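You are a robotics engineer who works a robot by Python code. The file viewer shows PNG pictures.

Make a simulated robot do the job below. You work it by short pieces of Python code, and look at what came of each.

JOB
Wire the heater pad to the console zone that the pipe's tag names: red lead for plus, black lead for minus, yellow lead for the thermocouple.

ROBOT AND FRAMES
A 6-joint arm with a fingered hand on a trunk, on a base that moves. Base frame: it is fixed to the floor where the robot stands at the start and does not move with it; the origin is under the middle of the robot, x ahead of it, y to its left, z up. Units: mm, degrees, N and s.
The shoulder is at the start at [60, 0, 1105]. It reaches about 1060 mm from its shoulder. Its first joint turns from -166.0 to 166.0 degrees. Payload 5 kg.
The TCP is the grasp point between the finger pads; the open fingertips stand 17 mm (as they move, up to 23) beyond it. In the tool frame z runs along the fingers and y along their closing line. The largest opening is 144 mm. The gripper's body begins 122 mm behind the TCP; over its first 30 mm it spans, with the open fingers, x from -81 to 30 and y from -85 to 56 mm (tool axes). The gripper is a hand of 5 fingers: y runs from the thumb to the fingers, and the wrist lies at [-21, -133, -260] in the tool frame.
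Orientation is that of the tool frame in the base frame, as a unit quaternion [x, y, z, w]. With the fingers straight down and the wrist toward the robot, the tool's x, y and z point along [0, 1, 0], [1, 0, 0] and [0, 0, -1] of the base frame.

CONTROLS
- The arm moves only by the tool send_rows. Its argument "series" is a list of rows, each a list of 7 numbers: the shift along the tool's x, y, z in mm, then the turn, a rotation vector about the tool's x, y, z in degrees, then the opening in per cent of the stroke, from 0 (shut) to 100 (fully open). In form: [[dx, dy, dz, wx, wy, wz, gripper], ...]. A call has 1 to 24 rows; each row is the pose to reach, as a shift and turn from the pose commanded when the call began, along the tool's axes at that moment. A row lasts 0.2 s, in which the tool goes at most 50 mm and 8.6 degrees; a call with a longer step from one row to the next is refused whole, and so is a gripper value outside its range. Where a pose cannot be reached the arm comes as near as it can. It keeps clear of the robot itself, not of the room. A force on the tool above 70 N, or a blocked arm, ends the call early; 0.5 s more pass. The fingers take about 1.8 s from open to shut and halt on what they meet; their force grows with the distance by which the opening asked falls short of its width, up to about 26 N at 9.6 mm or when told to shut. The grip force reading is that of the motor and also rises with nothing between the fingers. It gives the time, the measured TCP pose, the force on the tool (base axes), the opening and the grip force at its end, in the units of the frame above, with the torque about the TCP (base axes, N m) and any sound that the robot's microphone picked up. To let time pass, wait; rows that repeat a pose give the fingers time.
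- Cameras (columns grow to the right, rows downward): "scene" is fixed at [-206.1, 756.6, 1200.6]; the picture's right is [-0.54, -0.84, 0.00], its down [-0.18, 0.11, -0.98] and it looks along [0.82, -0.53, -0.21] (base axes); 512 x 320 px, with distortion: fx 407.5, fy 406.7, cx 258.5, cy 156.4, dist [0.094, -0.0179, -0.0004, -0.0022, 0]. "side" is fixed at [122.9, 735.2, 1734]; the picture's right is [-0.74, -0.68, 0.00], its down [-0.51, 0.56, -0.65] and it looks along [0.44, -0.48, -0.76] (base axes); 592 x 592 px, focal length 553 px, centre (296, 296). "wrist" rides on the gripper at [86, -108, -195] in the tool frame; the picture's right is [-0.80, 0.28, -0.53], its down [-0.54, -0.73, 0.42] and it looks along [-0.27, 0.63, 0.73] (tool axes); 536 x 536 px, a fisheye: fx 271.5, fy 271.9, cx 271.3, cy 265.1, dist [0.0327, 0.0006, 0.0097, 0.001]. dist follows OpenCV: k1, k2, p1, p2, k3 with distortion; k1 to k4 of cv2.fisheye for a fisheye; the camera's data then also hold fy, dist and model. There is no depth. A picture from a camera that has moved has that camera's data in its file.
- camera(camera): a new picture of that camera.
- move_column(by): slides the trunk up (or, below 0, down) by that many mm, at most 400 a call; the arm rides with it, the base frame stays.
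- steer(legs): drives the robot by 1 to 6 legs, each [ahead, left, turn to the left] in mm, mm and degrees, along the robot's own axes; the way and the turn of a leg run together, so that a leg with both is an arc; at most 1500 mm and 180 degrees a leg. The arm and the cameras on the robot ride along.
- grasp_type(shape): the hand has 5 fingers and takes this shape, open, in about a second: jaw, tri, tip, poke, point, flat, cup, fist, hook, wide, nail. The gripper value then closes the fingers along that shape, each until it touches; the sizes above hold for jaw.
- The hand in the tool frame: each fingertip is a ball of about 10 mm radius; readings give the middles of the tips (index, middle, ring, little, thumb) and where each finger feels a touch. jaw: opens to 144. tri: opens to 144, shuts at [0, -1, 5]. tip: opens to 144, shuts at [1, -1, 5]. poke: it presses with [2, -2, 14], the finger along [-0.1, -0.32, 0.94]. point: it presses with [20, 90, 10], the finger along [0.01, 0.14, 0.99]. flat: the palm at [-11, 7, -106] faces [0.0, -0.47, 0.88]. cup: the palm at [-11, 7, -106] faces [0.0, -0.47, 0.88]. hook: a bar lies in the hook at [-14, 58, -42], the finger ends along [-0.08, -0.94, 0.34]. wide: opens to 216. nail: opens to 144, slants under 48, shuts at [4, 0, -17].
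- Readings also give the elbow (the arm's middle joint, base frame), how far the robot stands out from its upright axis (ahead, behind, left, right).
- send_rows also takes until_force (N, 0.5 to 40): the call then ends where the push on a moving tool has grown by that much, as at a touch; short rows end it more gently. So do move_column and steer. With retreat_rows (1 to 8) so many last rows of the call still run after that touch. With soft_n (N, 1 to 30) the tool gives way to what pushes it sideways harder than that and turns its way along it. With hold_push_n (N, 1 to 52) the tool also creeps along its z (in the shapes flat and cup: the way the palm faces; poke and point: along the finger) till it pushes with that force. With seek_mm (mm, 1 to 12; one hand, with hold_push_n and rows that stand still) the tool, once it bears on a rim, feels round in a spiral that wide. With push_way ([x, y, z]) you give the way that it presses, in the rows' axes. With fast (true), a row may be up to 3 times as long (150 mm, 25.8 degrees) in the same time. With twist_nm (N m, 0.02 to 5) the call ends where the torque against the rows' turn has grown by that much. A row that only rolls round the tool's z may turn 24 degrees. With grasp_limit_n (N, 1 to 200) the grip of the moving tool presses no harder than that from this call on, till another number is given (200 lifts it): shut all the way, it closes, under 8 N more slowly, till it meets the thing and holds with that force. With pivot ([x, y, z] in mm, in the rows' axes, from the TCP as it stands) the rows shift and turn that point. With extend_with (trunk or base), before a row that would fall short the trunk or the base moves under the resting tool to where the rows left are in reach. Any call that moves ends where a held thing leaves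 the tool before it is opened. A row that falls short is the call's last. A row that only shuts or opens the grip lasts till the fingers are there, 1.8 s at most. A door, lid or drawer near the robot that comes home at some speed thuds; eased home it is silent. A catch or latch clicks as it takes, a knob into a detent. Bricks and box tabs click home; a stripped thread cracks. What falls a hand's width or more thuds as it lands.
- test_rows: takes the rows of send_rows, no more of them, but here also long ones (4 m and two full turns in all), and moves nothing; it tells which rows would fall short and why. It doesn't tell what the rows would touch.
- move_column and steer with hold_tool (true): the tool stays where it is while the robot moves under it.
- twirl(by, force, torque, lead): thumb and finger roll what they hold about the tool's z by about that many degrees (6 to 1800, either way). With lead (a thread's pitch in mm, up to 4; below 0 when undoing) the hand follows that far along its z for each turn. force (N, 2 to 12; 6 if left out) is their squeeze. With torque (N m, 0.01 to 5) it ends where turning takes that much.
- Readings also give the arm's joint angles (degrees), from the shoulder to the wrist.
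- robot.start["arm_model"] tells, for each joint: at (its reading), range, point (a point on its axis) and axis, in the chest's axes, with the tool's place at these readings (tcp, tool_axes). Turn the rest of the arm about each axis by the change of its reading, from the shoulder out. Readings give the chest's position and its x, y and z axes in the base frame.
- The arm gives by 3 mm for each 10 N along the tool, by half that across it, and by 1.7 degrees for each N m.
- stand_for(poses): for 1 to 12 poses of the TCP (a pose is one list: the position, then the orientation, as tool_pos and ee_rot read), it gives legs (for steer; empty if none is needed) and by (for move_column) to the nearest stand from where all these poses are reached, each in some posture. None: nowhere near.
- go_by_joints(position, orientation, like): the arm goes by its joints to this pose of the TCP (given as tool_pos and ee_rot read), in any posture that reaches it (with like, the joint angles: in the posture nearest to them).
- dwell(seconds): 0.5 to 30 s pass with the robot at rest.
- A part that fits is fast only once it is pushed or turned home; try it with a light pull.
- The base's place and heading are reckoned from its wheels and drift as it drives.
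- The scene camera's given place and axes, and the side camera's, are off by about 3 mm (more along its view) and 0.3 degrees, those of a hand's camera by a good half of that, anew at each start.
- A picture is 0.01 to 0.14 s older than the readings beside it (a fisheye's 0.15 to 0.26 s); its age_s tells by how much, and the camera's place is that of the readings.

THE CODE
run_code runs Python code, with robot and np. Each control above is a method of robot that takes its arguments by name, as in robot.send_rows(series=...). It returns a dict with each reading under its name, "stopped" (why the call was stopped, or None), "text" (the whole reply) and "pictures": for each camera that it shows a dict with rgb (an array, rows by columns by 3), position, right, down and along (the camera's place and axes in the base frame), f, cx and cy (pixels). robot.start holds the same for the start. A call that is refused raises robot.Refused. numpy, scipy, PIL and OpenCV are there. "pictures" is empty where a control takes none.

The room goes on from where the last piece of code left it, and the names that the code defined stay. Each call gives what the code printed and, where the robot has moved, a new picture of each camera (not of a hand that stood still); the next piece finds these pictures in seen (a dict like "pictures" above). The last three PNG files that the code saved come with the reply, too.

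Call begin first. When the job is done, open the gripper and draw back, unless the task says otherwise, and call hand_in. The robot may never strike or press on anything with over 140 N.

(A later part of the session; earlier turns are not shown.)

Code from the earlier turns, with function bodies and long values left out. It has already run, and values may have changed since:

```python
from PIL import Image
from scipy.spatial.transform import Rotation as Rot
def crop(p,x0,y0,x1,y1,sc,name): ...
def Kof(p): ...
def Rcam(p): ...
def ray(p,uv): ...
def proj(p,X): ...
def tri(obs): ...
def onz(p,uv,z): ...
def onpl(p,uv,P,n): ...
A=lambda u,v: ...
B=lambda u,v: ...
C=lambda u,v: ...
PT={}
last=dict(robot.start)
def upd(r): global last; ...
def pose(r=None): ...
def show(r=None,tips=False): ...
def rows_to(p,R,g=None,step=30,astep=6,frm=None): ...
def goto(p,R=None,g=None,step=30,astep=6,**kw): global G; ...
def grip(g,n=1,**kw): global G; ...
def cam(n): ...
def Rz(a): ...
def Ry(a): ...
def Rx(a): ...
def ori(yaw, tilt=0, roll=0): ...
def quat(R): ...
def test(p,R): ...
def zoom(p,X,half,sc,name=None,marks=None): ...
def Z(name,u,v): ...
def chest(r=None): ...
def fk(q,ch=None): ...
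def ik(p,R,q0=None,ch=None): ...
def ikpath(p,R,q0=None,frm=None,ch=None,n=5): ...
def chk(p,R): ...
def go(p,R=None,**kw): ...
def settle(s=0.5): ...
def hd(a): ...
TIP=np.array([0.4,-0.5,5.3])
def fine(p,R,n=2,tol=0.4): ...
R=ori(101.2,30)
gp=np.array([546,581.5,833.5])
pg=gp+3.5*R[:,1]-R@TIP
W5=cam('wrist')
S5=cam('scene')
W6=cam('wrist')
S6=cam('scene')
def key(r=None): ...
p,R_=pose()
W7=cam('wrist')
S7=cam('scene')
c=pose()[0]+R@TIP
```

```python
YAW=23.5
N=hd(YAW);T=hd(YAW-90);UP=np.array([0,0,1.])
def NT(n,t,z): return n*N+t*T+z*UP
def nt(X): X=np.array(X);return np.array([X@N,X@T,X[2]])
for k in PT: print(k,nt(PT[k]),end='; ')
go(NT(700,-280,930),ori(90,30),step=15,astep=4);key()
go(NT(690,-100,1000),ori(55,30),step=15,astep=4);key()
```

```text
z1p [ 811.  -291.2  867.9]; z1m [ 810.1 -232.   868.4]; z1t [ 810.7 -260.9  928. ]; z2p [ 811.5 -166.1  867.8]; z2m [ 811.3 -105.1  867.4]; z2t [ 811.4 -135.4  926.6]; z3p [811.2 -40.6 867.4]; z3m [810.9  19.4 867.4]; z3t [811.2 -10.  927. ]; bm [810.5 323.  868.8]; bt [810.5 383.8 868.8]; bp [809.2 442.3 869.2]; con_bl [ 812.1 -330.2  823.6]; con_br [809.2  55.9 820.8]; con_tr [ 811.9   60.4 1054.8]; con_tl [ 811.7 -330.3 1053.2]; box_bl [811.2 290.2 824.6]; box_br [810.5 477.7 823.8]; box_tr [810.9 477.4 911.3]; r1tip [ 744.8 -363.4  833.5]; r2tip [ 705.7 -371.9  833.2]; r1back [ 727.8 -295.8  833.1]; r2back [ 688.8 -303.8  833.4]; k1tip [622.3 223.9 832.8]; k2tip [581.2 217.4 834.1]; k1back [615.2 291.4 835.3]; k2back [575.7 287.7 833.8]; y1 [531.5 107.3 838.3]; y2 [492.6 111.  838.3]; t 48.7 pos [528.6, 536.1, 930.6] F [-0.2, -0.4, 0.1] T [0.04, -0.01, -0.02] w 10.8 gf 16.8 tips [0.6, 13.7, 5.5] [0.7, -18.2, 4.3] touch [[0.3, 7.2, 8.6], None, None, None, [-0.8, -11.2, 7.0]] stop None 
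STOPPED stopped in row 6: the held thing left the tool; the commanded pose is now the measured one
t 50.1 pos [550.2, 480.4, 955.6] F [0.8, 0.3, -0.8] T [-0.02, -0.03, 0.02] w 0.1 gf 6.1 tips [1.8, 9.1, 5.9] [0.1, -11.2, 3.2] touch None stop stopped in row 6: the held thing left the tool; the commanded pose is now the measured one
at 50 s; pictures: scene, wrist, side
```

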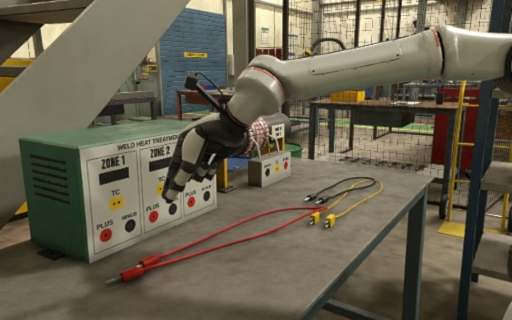

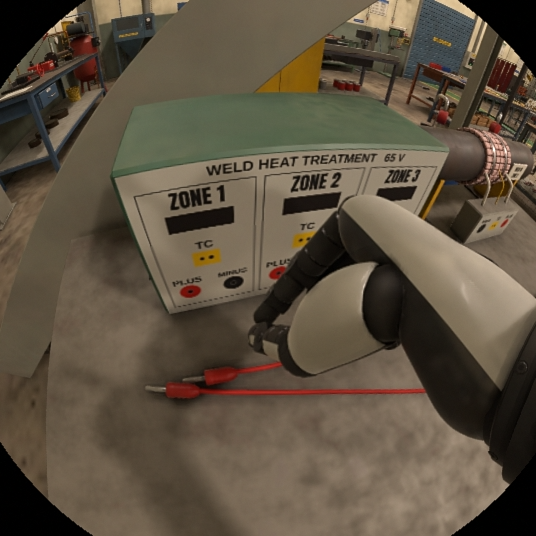

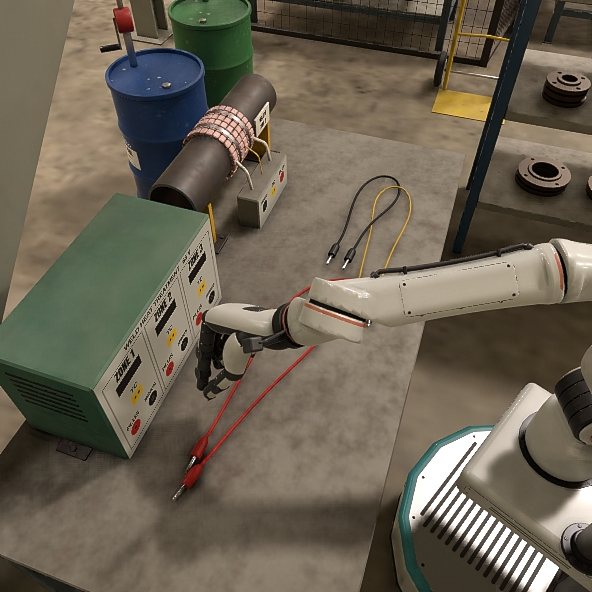

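```python
print(last['text'][-400:])
grip(25)
r=upd(robot.grasp_type(shape='nail'));grip(25,2);key()
go([500,500,900],ori(99,20));settle();key()
W8=cam('wrist');S8=cam('scene');D8=cam('side')
c=np.array([520,545,831.])
zoom(W8,c,80,6,'a.png');zoom(S8,c+[0,-20,50],60,8,'b.png');zoom(D8,c,60,8,'c.png');
```

```text
4]
joints allow a turn about the tool's z of: [80.0, -20.0]
trunk travel left (down, up): [-265.0, 325.0]
robot x, y, heading: [-1.2, 1.9, -0.0]
stands out: [604.0, 319.0, 502.0, 319.0]
chest position: [0.4, 1.8, 856.5]
chest axes: [[1.0, 0.0, -0.0006], [0.0, 1.0, -0.0015], [0.0006, 0.0015, 1.0]]
heard: thud
stopped in row 6: the held thing left the tool; the commanded pose is now the measured one
t 54.9 pos [549.9, 480.8, 953.7] F [-0.2, 0.6, -0.5] T [-0.02, -0.01, 0.03] w 35.9 gf 0.1 tips [2.5, 27.2, -16.5] [2.4, -29.4, -18.2] touch None stop None 
t 56.7 pos [500.3, 500.6, 901.7] F [0.5, -1.1, 1.0] T [0.04, 0.01, 0.0] w 35.8 gf 0.2 tips [2.5, 27.2, -16.5] [2.4, -29.4, -18.2] touch None stop None 
a.png origin 146 235 scale 6
b.png origin 94 179 scale 8
c.png origin 140 397 scale 8
at 57 s; pictures: scene, wrist, side, a.png, b.png, c.png
```

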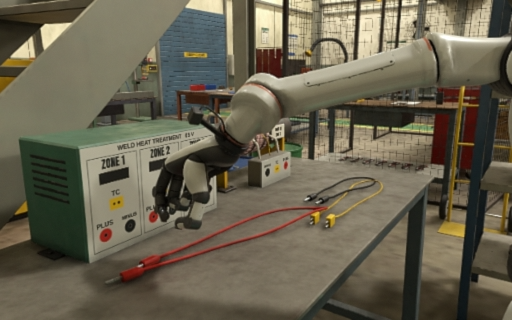

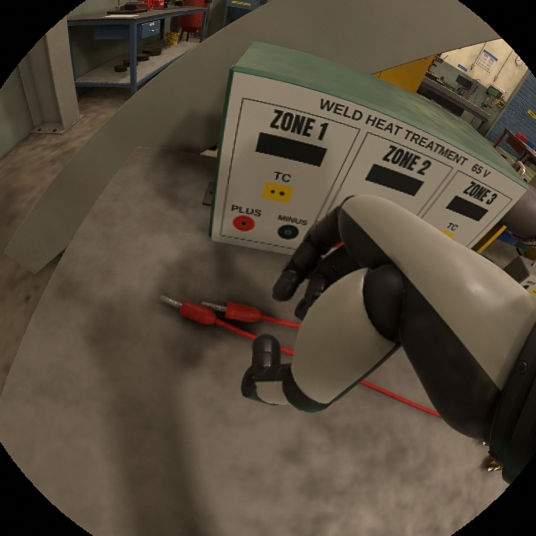

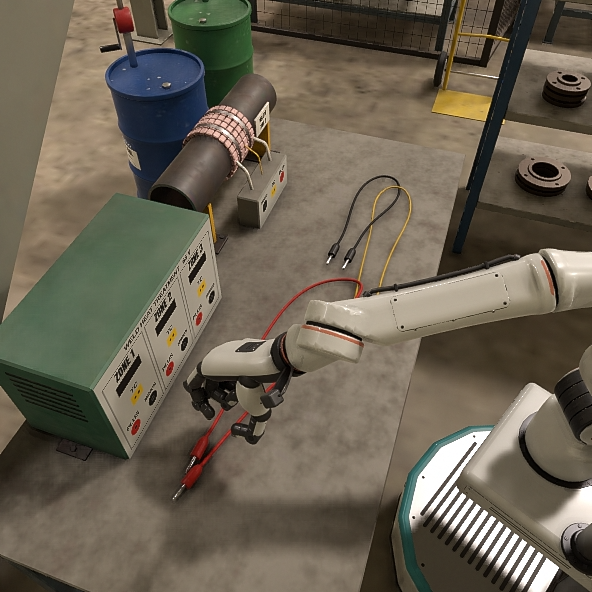

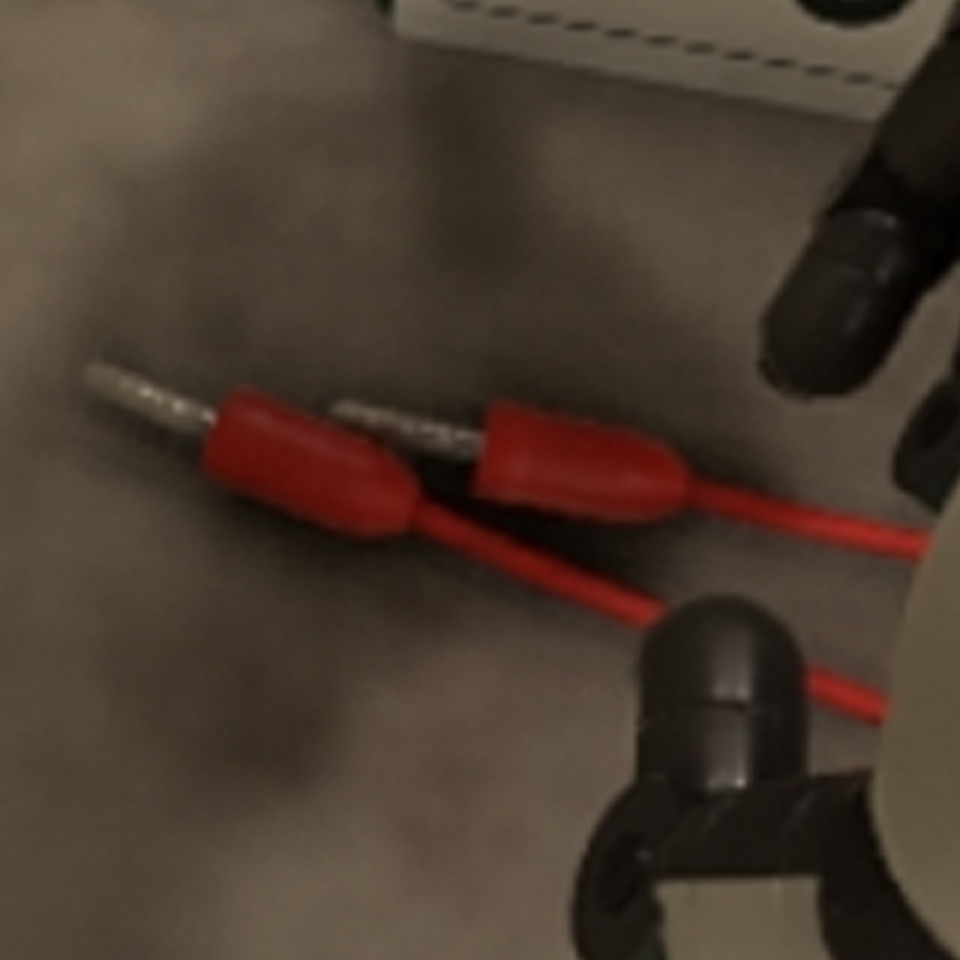

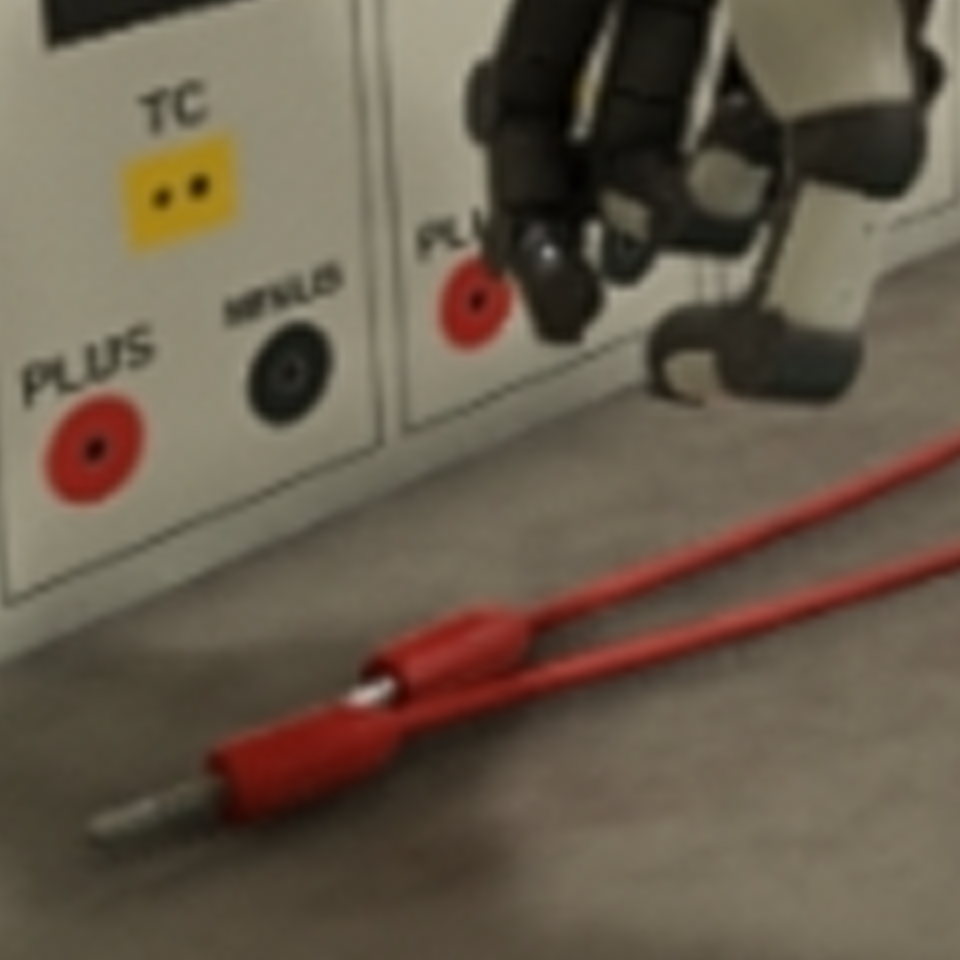

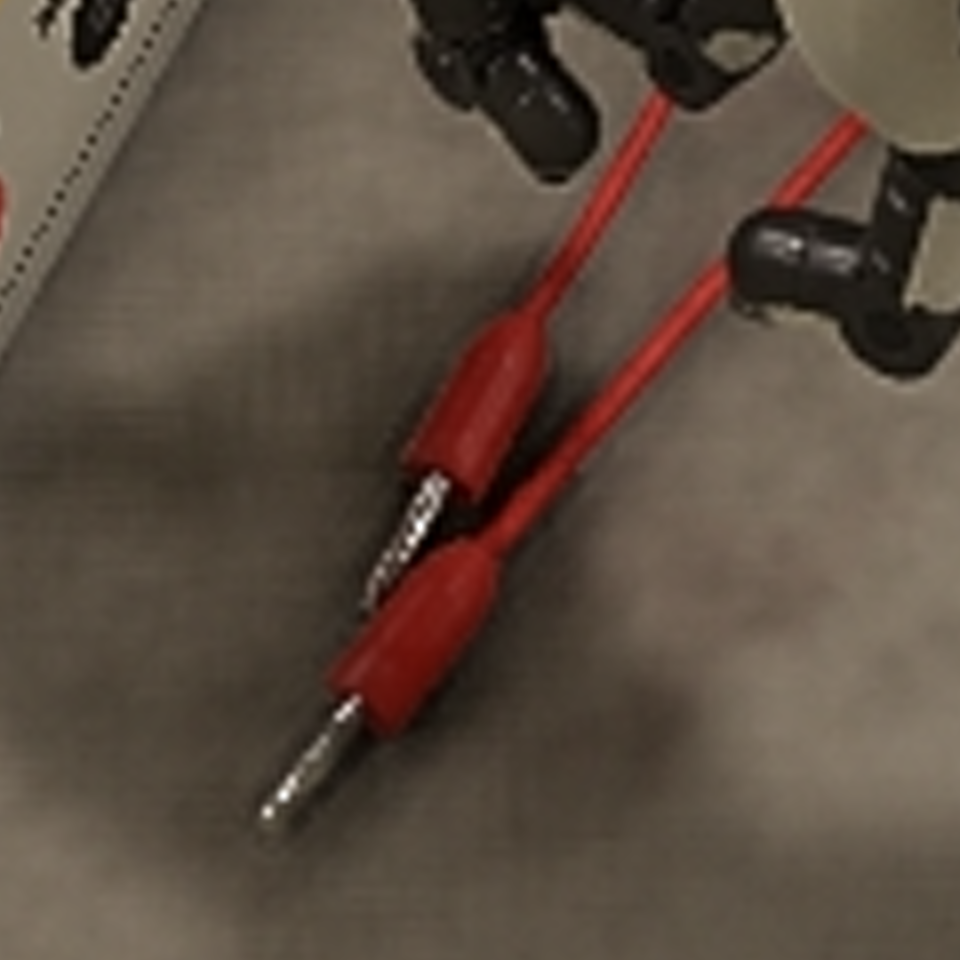

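```python
for k,(a,c_) in {'r2tip':((86,370),(264,822)),'r2front':((222,428),(362,700)),'r2back':((420,510),(492,550)),'r1tip':((330,408),(368,600)),'r1front':((485,447),(440,475)),'r1back':((690,490),(535,318))}.items():
    print(k,onz(*Z('a.png',*a),830),tri([Z('a.png',*a),Z('c.png',*c_)]))
go([500,520,920],ori(99,30))
upd(robot.grasp_type(shape='tip'));grip(18,2);key()
```

```text
r2tip [496.6 622.4 830. ] (array([498.4, 623.5, 828.2]), [array([ 0.4, -0.8]), array([0.5, 0.5])])
r2front [501.8 592.8 830. ] (array([503.2, 593.4, 828.7]), [array([ 0.4, -0.7]), array([0.4, 0.4])])
r2back [508.6 551.9 830. ] (array([510.5, 552.8, 825.2]), [array([-0. ,  0.1]), array([-0., -0.])])
r1tip [517.3 578.  830. ] (array([519. , 578.6, 828.4]), [array([ 0.4, -0.7]), array([0.4, 0.4])])
r1front [527.  548.4 830. ] (array([530.5, 549.3, 825. ]), [array([ 0.5, -0.7]), array([0.4, 0.5])])
r1back [541.  509.8 830. ] (array([545. , 510.1, 822.7]), [array([ 0.1, -0.1]), array([0.1, 0.1])])
t 60.9 pos [500.0, 520.0, 918.5] F [-0.7, -0.2, -0.7] T [0.03, 0.03, 0.0] w 27.6 gf 0.1 tips [0.8, 21.0, 4.6] [-0.6, -24.2, 3.5] touch None stop None
at 61 s; pictures: scene, wrist, side
```

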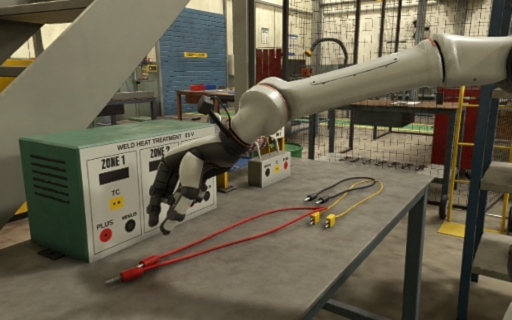

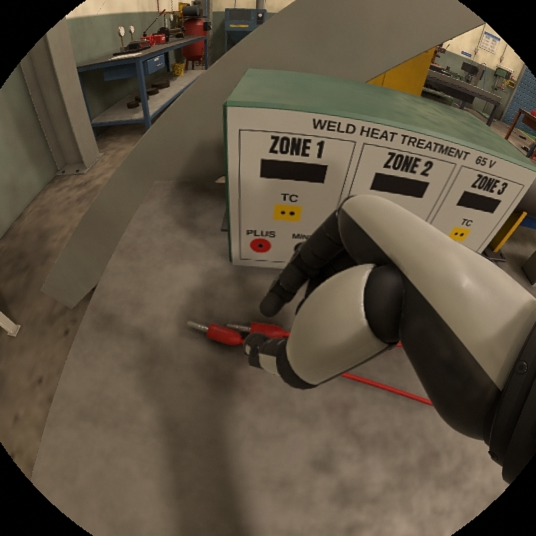

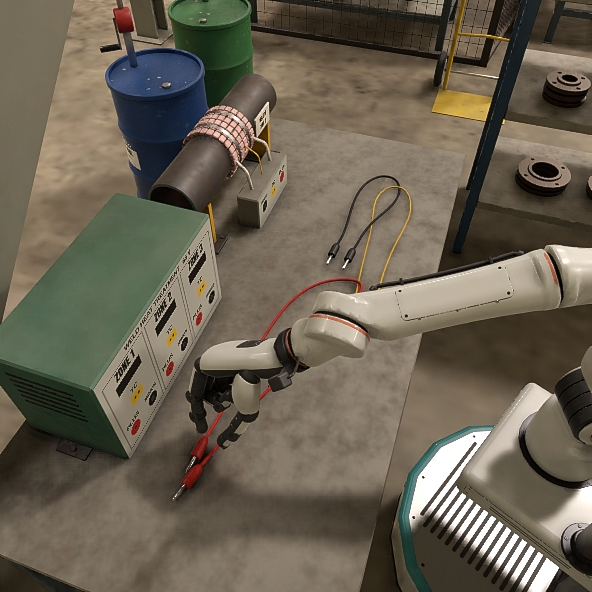

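```python
def lowtouch(gp,R,off=0,hover=25,f=3):
    pg=np.array(gp,float)+off*R[:,1]-R@TIP
    go(pg+[0,0,hover],R);fine(pg+[0,0,hover],R)
    goto(pg+[0,0,8],R,step=4,until_force=f)
    if not last['stopped']: goto(pg+[0,0,-5],R,step=1,until_force=f)
    key()
    a,b=pose()
    if last.get('touch'):
        print('touch z',[None if t is None else round((a+b@np.array(t))[2],1) for t in last['touch']])
def tz():
    a,b=pose()
    if last.get('touch'): print('touch world',[(a+b@np.array(t)) for t in last['touch'] if t is not None])
R=ori(99.6,30,6)
gp=np.array([502.2,593,831])-7*hd(99.6)
lowtouch(gp,R)
```

```text
STOPPED stopped in row 9: the force on the tool changed by as much as was asked; the commanded pose now lies on the row's line, as far along as the tool got
t 66.8 pos [505.1, 582.9, 840.0] F [-0.3, 0.4, 0.1] T [-0.02, 0.04, 0.0] w 27.6 gf 0.1 tips [-0.1, 21.8, 4.9] [-0.6, -24.2, 3.5] touch [[-7.6, 23.2, 15.3], None, None, None, None] stop stopped in row 9: the force on the tool changed by as much as was asked; the commanded pose now lies on the row's line, as far along as the tool got 
touch z [np.float64(820.6), None, None, None, None]
at 67 s; pictures: scene, wrist, side
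```

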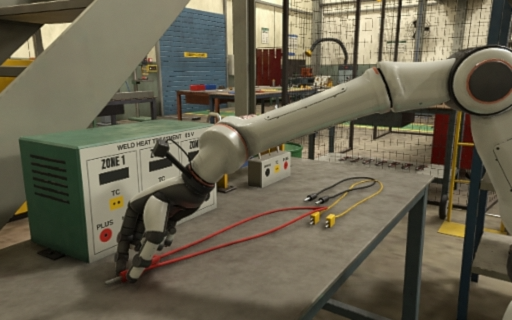

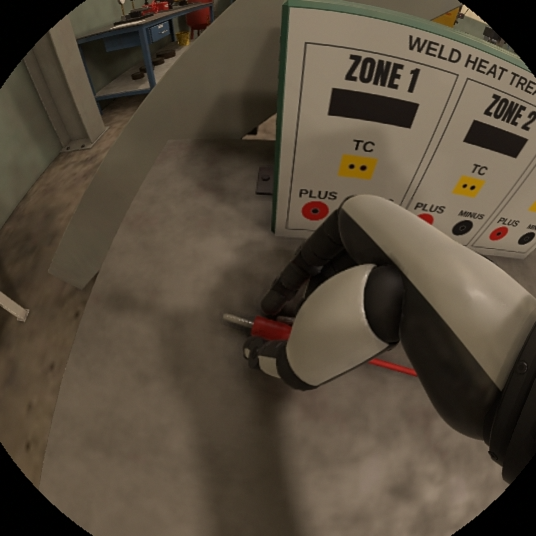

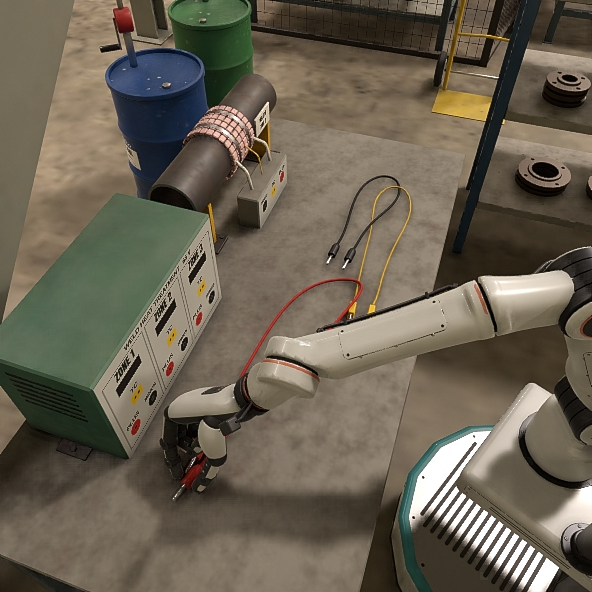

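```python
grip(0,3,grasp_limit_n=8);key();tz()
a,_=pose();goto(a+[0,0,15],R,step=3);key();tz()
settle(2);key()
a,_=pose();goto(a+[-50,-10,0],ori(108,30,6),step=6,astep=2);key()
settle(2);key()
W=cam('wrist');S=cam('scene');c=pose()[0]+pose()[1]@TIP
zoom(W,c,60,8,'a.png',[c]);zoom(S,c,40,12,'b.png',[c]);
```

```text
t 68.7 pos [505.2, 582.8, 839.8] F [-0.1, 0.6, 0.2] T [-0.01, 0.0, 0.0] w 14.4 gf 8.0 tips [1.3, 15.0, 4.6] [0.5, -17.8, 4.6] touch [[-0.2, 8.3, 8.2], None, None, None, [-1.4, -8.8, 7.1]] stop None 
touch world [array([511.9, 588. , 831.8]), array([495.5, 583.5, 833.9])]
t 70.2 pos [504.6, 581.4, 853.2] F [-0.1, 0.1, -0.4] T [-0.02, 0.02, 0.0] w 14.6 gf 8.0 tips [0.8, 16.5, 5.5] [0.5, -17.8, 4.6] touch [[-0.1, 9.3, 8.0], None, None, None, [-2.0, -7.5, 7.2]] stop None 
touch world [array([512.4, 586.7, 845.3]), array([496.2, 581.9, 846.8])]
t 72.2 pos [504.6, 581.4, 853.1] F [-0.2, -0.4, -0.4] T [0.0, 0.01, -0.01] w 14.6 gf 7.8 tips [0.8, 16.5, 5.5] [0.5, -17.8, 4.6] touch [[0.0, 8.8, 7.9], None, None, None, [-0.8, -8.1, 6.8]] stop None 
t 74.5 pos [454.9, 572.7, 855.2] F [-0.7, 0.6, -0.5] T [0.02, 0.01, 0.02] w 14.6 gf 7.3 tips [0.8, 16.5, 5.5] [0.5, -17.8, 4.6] touch [[0.2, 8.6, 8.5], None, None, None, [-1.2, -8.5, 7.4]] stop None 
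t 76.5 pos [455.0, 572.7, 855.2] F [-0.6, -0.2, -0.4] T [0.0, -0.01, 0.03] w 14.3 gf 7.6 tips [0.8, 15.4, 6.2] [0.6, -16.1, 2.9] touch [[-0.4, 8.3, 8.7], None, None, None, [-0.9, -7.5, 7.2]] stop None 
a.png origin 202 263 scale 8
b.png origin 99 236 scale 12
at 76 s; pictures: scene, wrist, side, a.png, b.png
```

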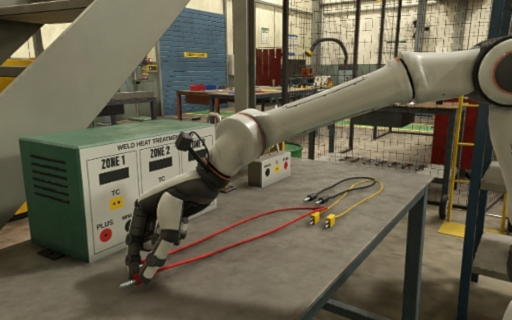

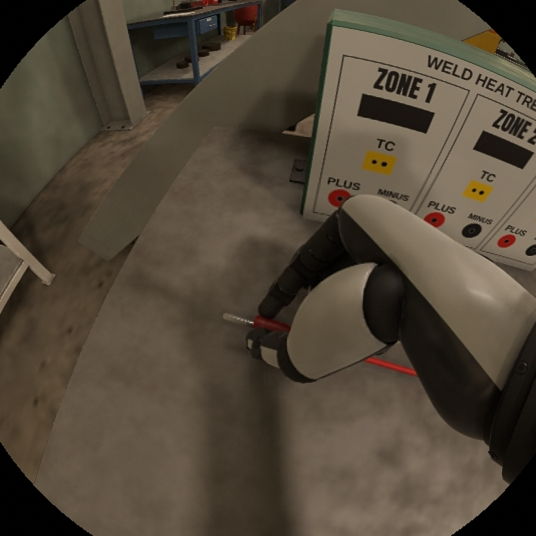

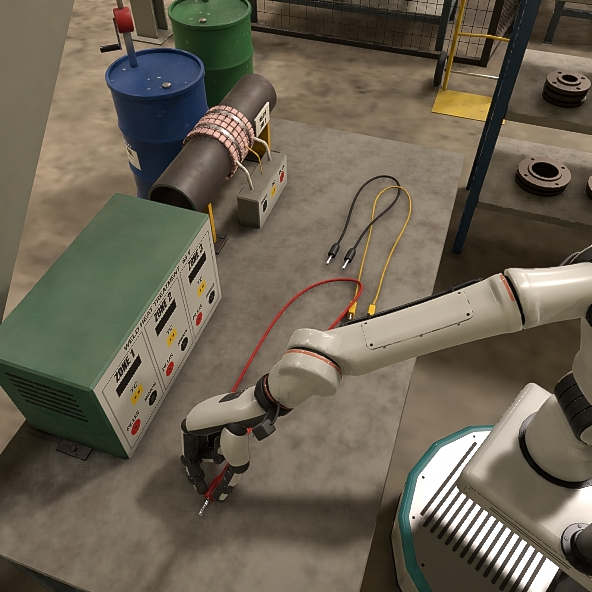

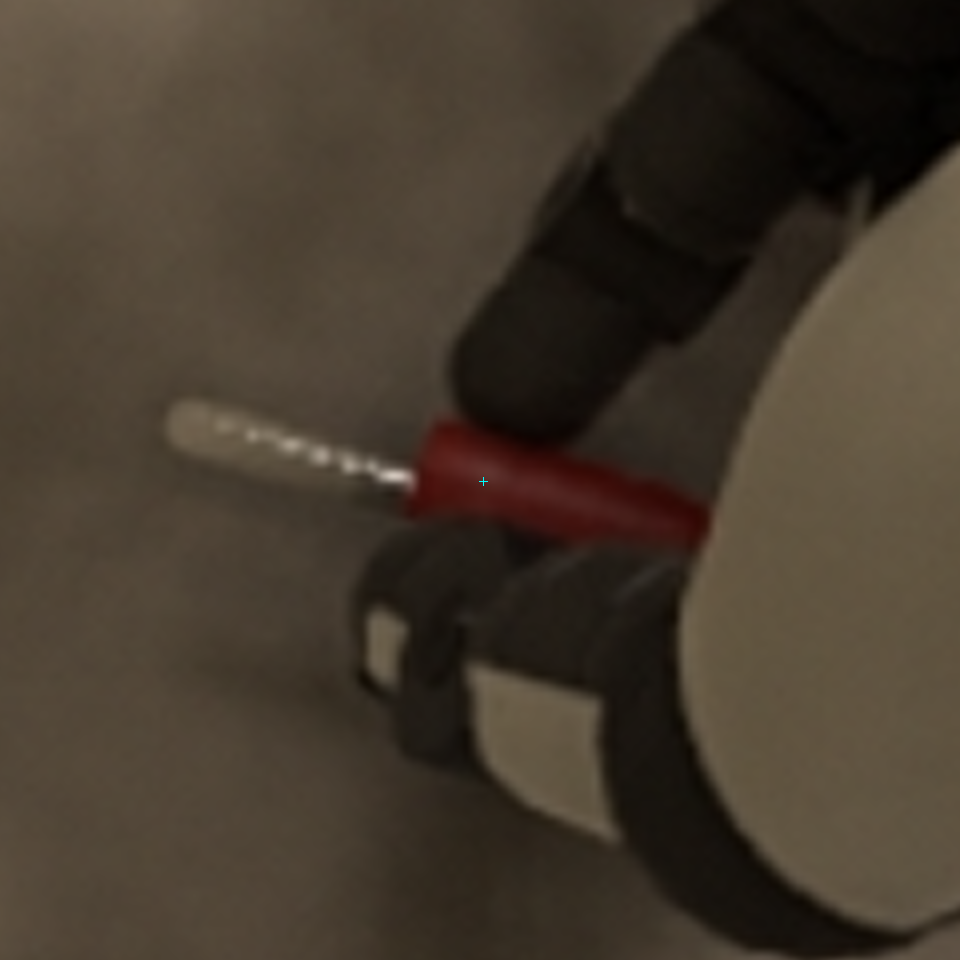

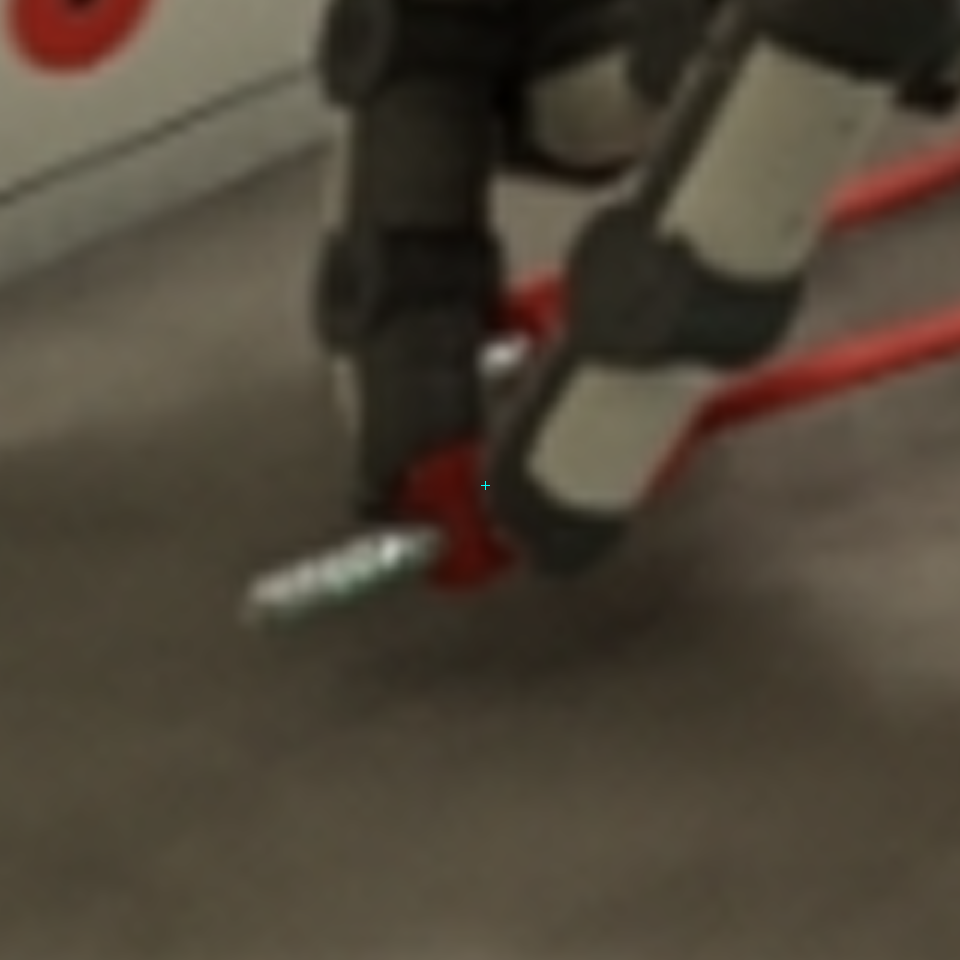

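```python
a,_=pose();ims=[]
for y in [80,50]:
    go(a+[0,-20,10],ori(y,30,6),step=6,astep=2);settle(1);key()
    W=cam('wrist');c=pose()[0]+pose()[1]@TIP
    ims.append(zoom(W,c,60,6))
Image.fromarray(np.hstack(ims)).save('a.png')
```

```text
STOPPED stopped in row 9: the held thing left the tool; the commanded pose is now the measured one
t 79.5 pos [455.7, 562.0, 859.7] F [-0.2, 0.2, -0.1] T [0.02, 0.02, 0.0] w 0.0 gf 8.4 tips [2.7, 8.6, 6.1] [-0.3, -7.9, 4.3] touch None stop None 
t 85.6 pos [454.6, 553.7, 864.4] F [-0.7, -0.6, -0.4] T [0.02, -0.02, 0.02] w 0.0 gf 7.6 tips [2.7, 8.6, 6.1] [-0.3, -7.9, 4.3] touch None stop None
at 86 s; pictures: scene, wrist, side, a.png
```

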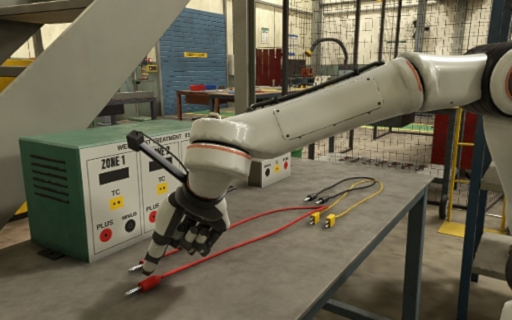

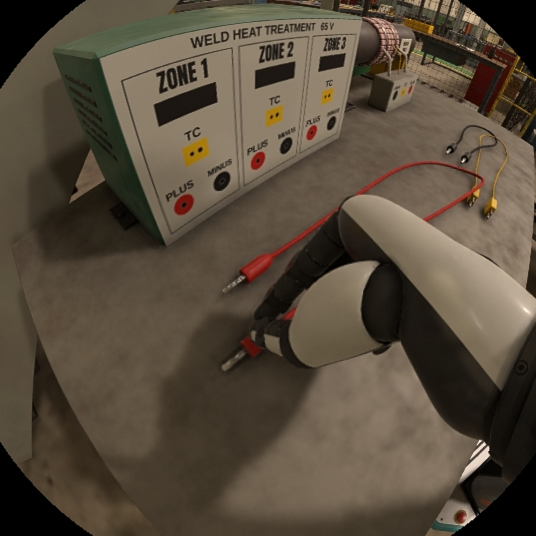

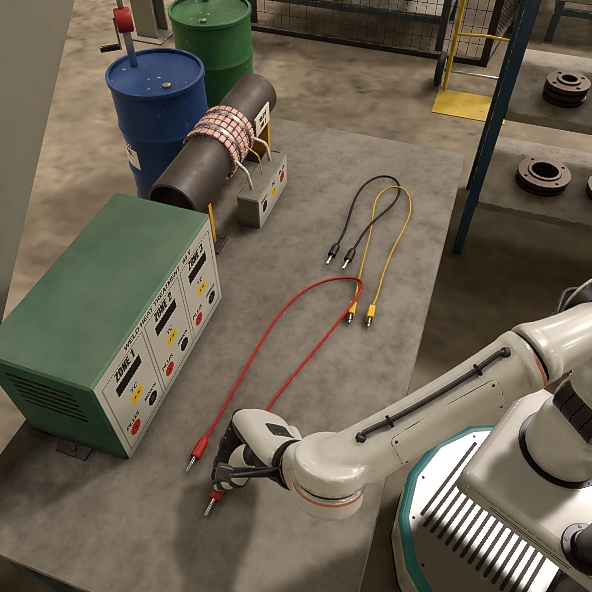

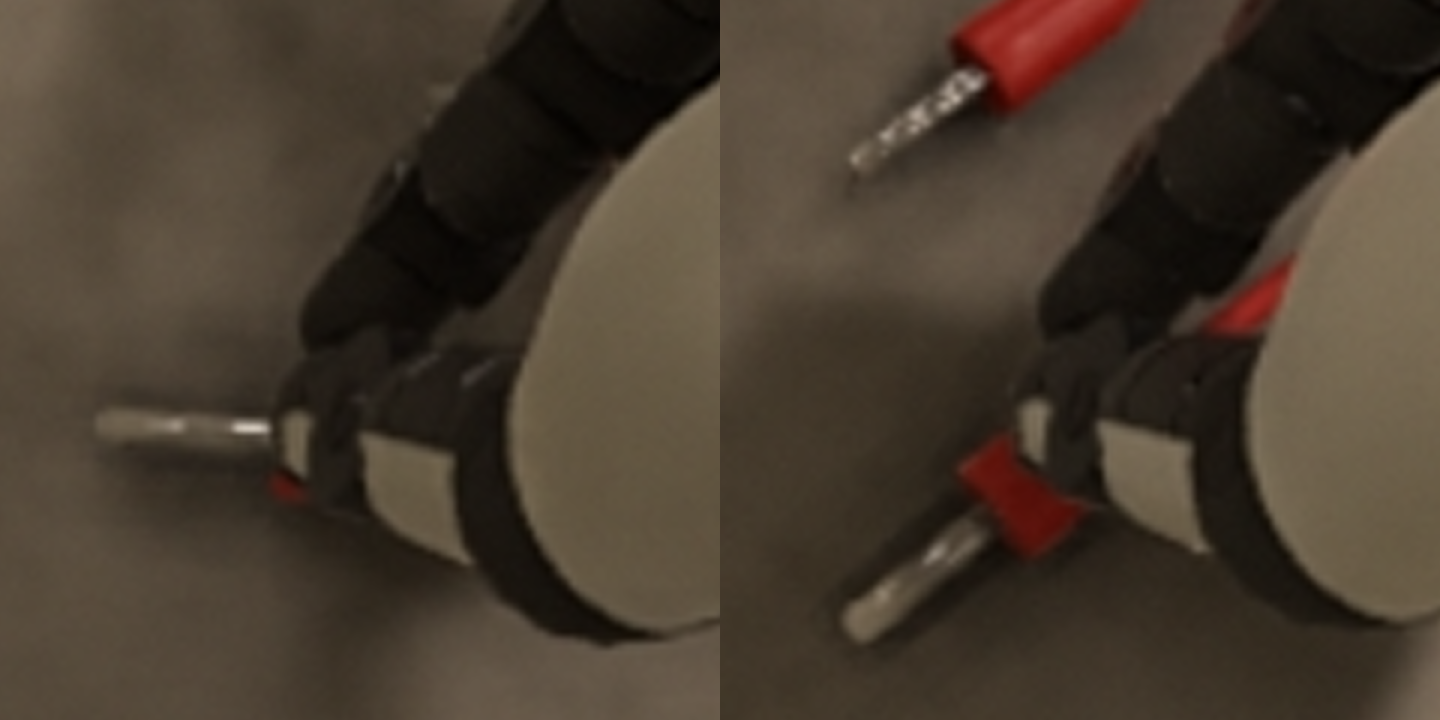

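```python
class Lost(Exception): pass
def mv(p,R=None,**kw):
    r=go(p,R,**kw)
    if r['stopped']: key();raise Lost(r['stopped'])
    return r
go([460,520,900],ori(99,25))
upd(robot.grasp_type(shape='nail'));grip(22,2);key()
W=cam('wrist');S=cam('scene');D=cam('side')
c=np.array([480,560,830.])
zoom(W,c,80,6,'a.png');zoom(S,c+[0,-20,50],60,8,'b.png');
```

```text
t 92.4 pos [460.0, 521.1, 900.2] F [-0.2, 0.2, -0.4] T [-0.02, -0.04, 0.05] w 32.1 gf 0.1 tips [3.1, 26.2, -15.8] [3.3, -27.5, -17.7] touch None stop None 
a.png origin 154 238 scale 6
b.png origin 93 189 scale 8
at 92 s; pictures: scene, wrist, side, a.png, b.png
```

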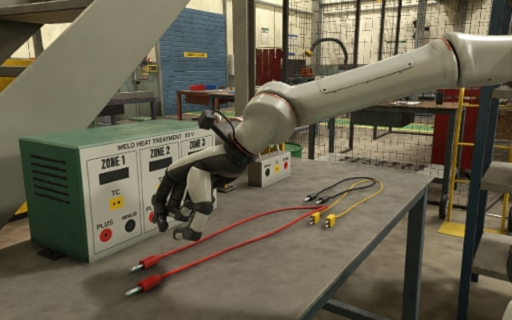

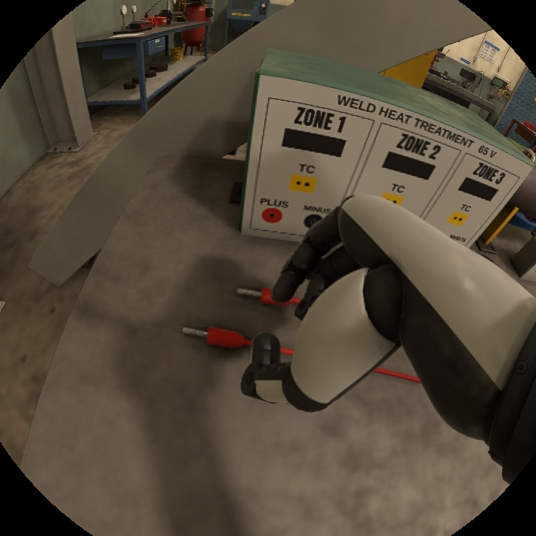

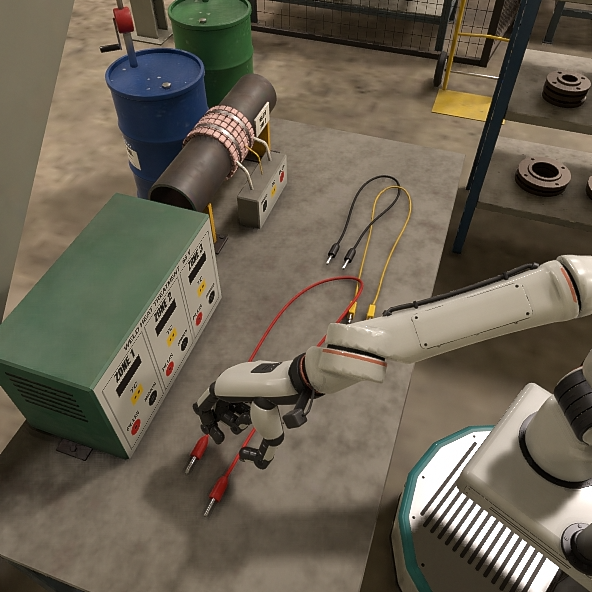

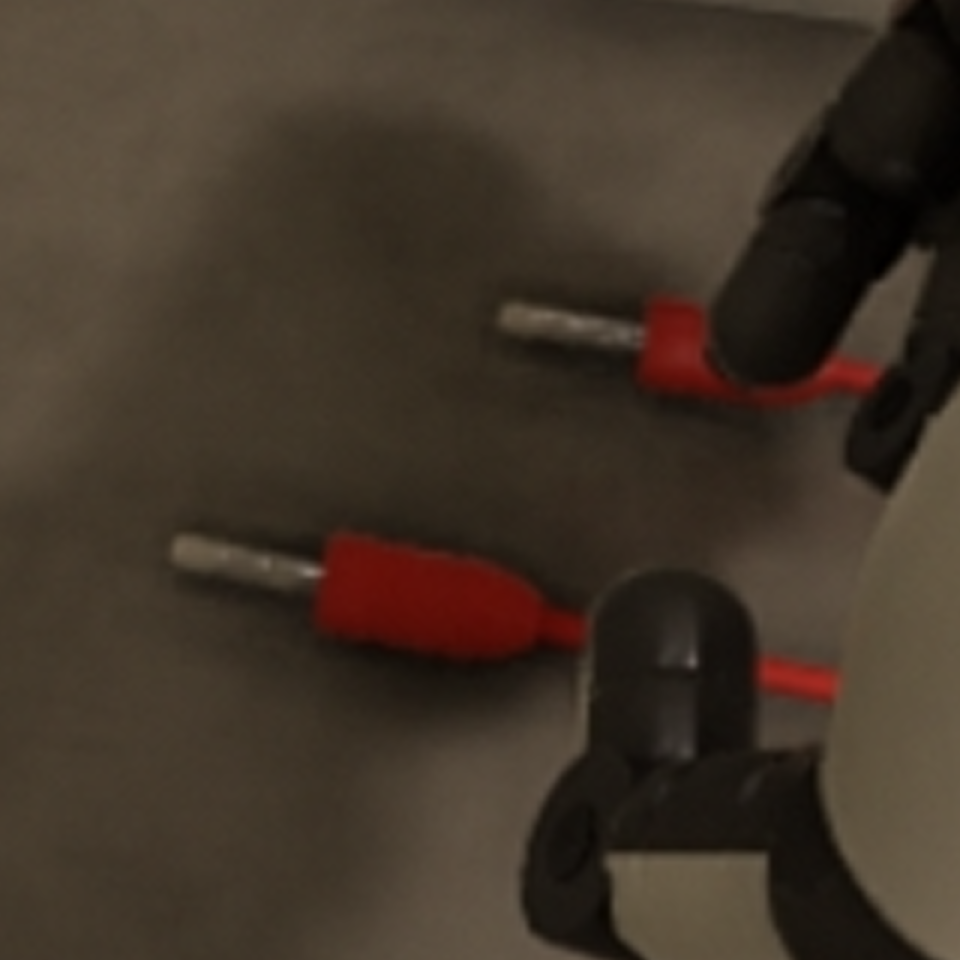

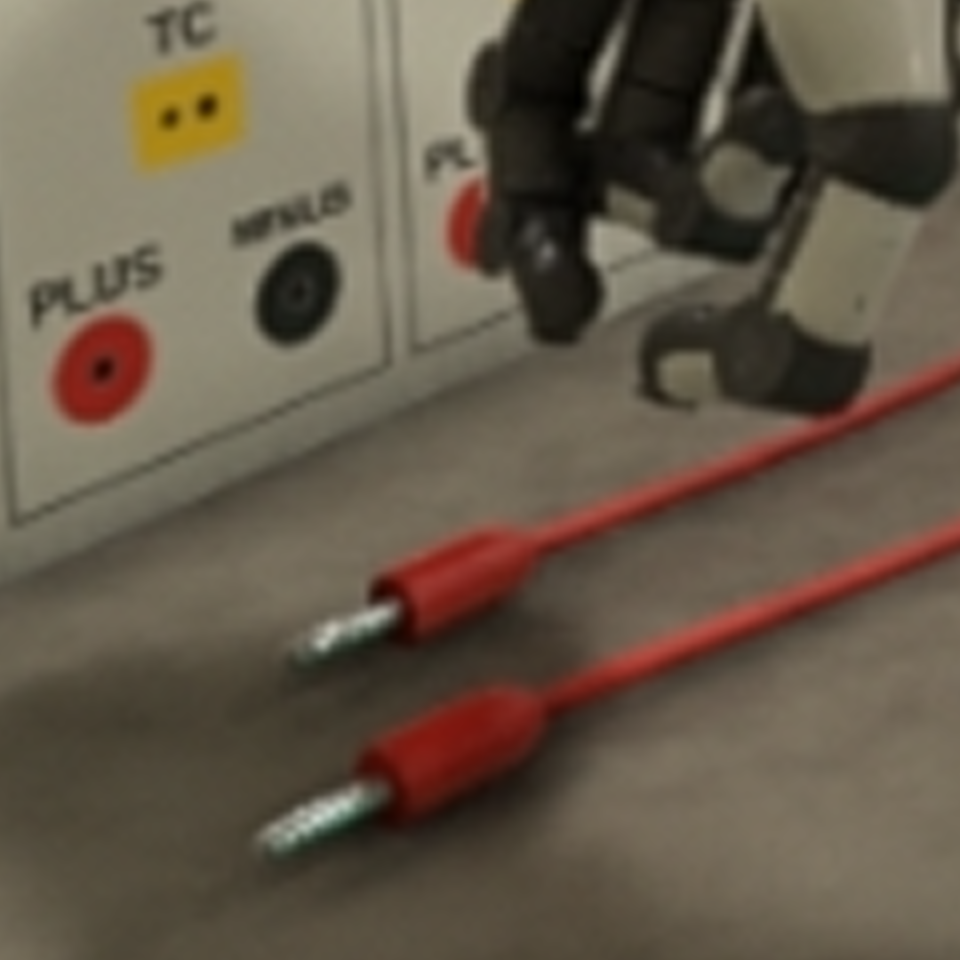

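```python
def plug(name,tip,back,z=830):
    a=onz(*Z(name,*tip),z);b=onz(*Z(name,*back),z);d=a-b
    h=np.degrees(np.arctan2(d[1],d[0]));L=np.linalg.norm(d)
    front=(a+b)/2+6*d/L
    print('front',front,'heading',round(h,1),'len',round(L,1));return front,h
f2,h2=plug('a.png',(170,550),(543,623))
TIPt=TIP.copy();TIPn=np.array([3.5,-0.5,-17.]);TIP=TIPn
R=ori(h2,20,0)
gp=f2-17*hd(h2)+[0.7,0.5,0]
lowtouch(gp,R)
W=cam('wrist');S=cam('scene');c=pose()[0]+pose()[1]@TIP
zoom(W,c,60,8,'a.png',[c]);zoom(S,c,40,12,'b.png',[c]);
```

```text
front [447.  574.9 830. ] heading 109.4 len 70.7
STOPPED stopped in row 11: the force on the tool changed by as much as was asked; the commanded pose now lies on the row's line, as far along as the tool got
t 98.9 pos [453.5, 562.9, 815.9] F [0.0, 0.5, 2.5] T [-0.03, 0.01, 0.01] w 31.3 gf 0.1 tips [3.1, 26.2, -15.8] [3.3, -27.5, -17.7] touch [[-4.5, 19.2, -7.3], None, None, None, [-2.8, -18.1, -6.3]] stop stopped in row 11: the force on the tool changed by as much as was asked; the commanded pose now lies on the row's line, as far along as the tool got 
touch z [np.float64(821.3), None, None, None, np.float64(820.9)]
a.png origin 213 255 scale 8
b.png origin 108 243 scale 12
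at 99 s; pictures: scene, wrist, side, a.png, b.png
```

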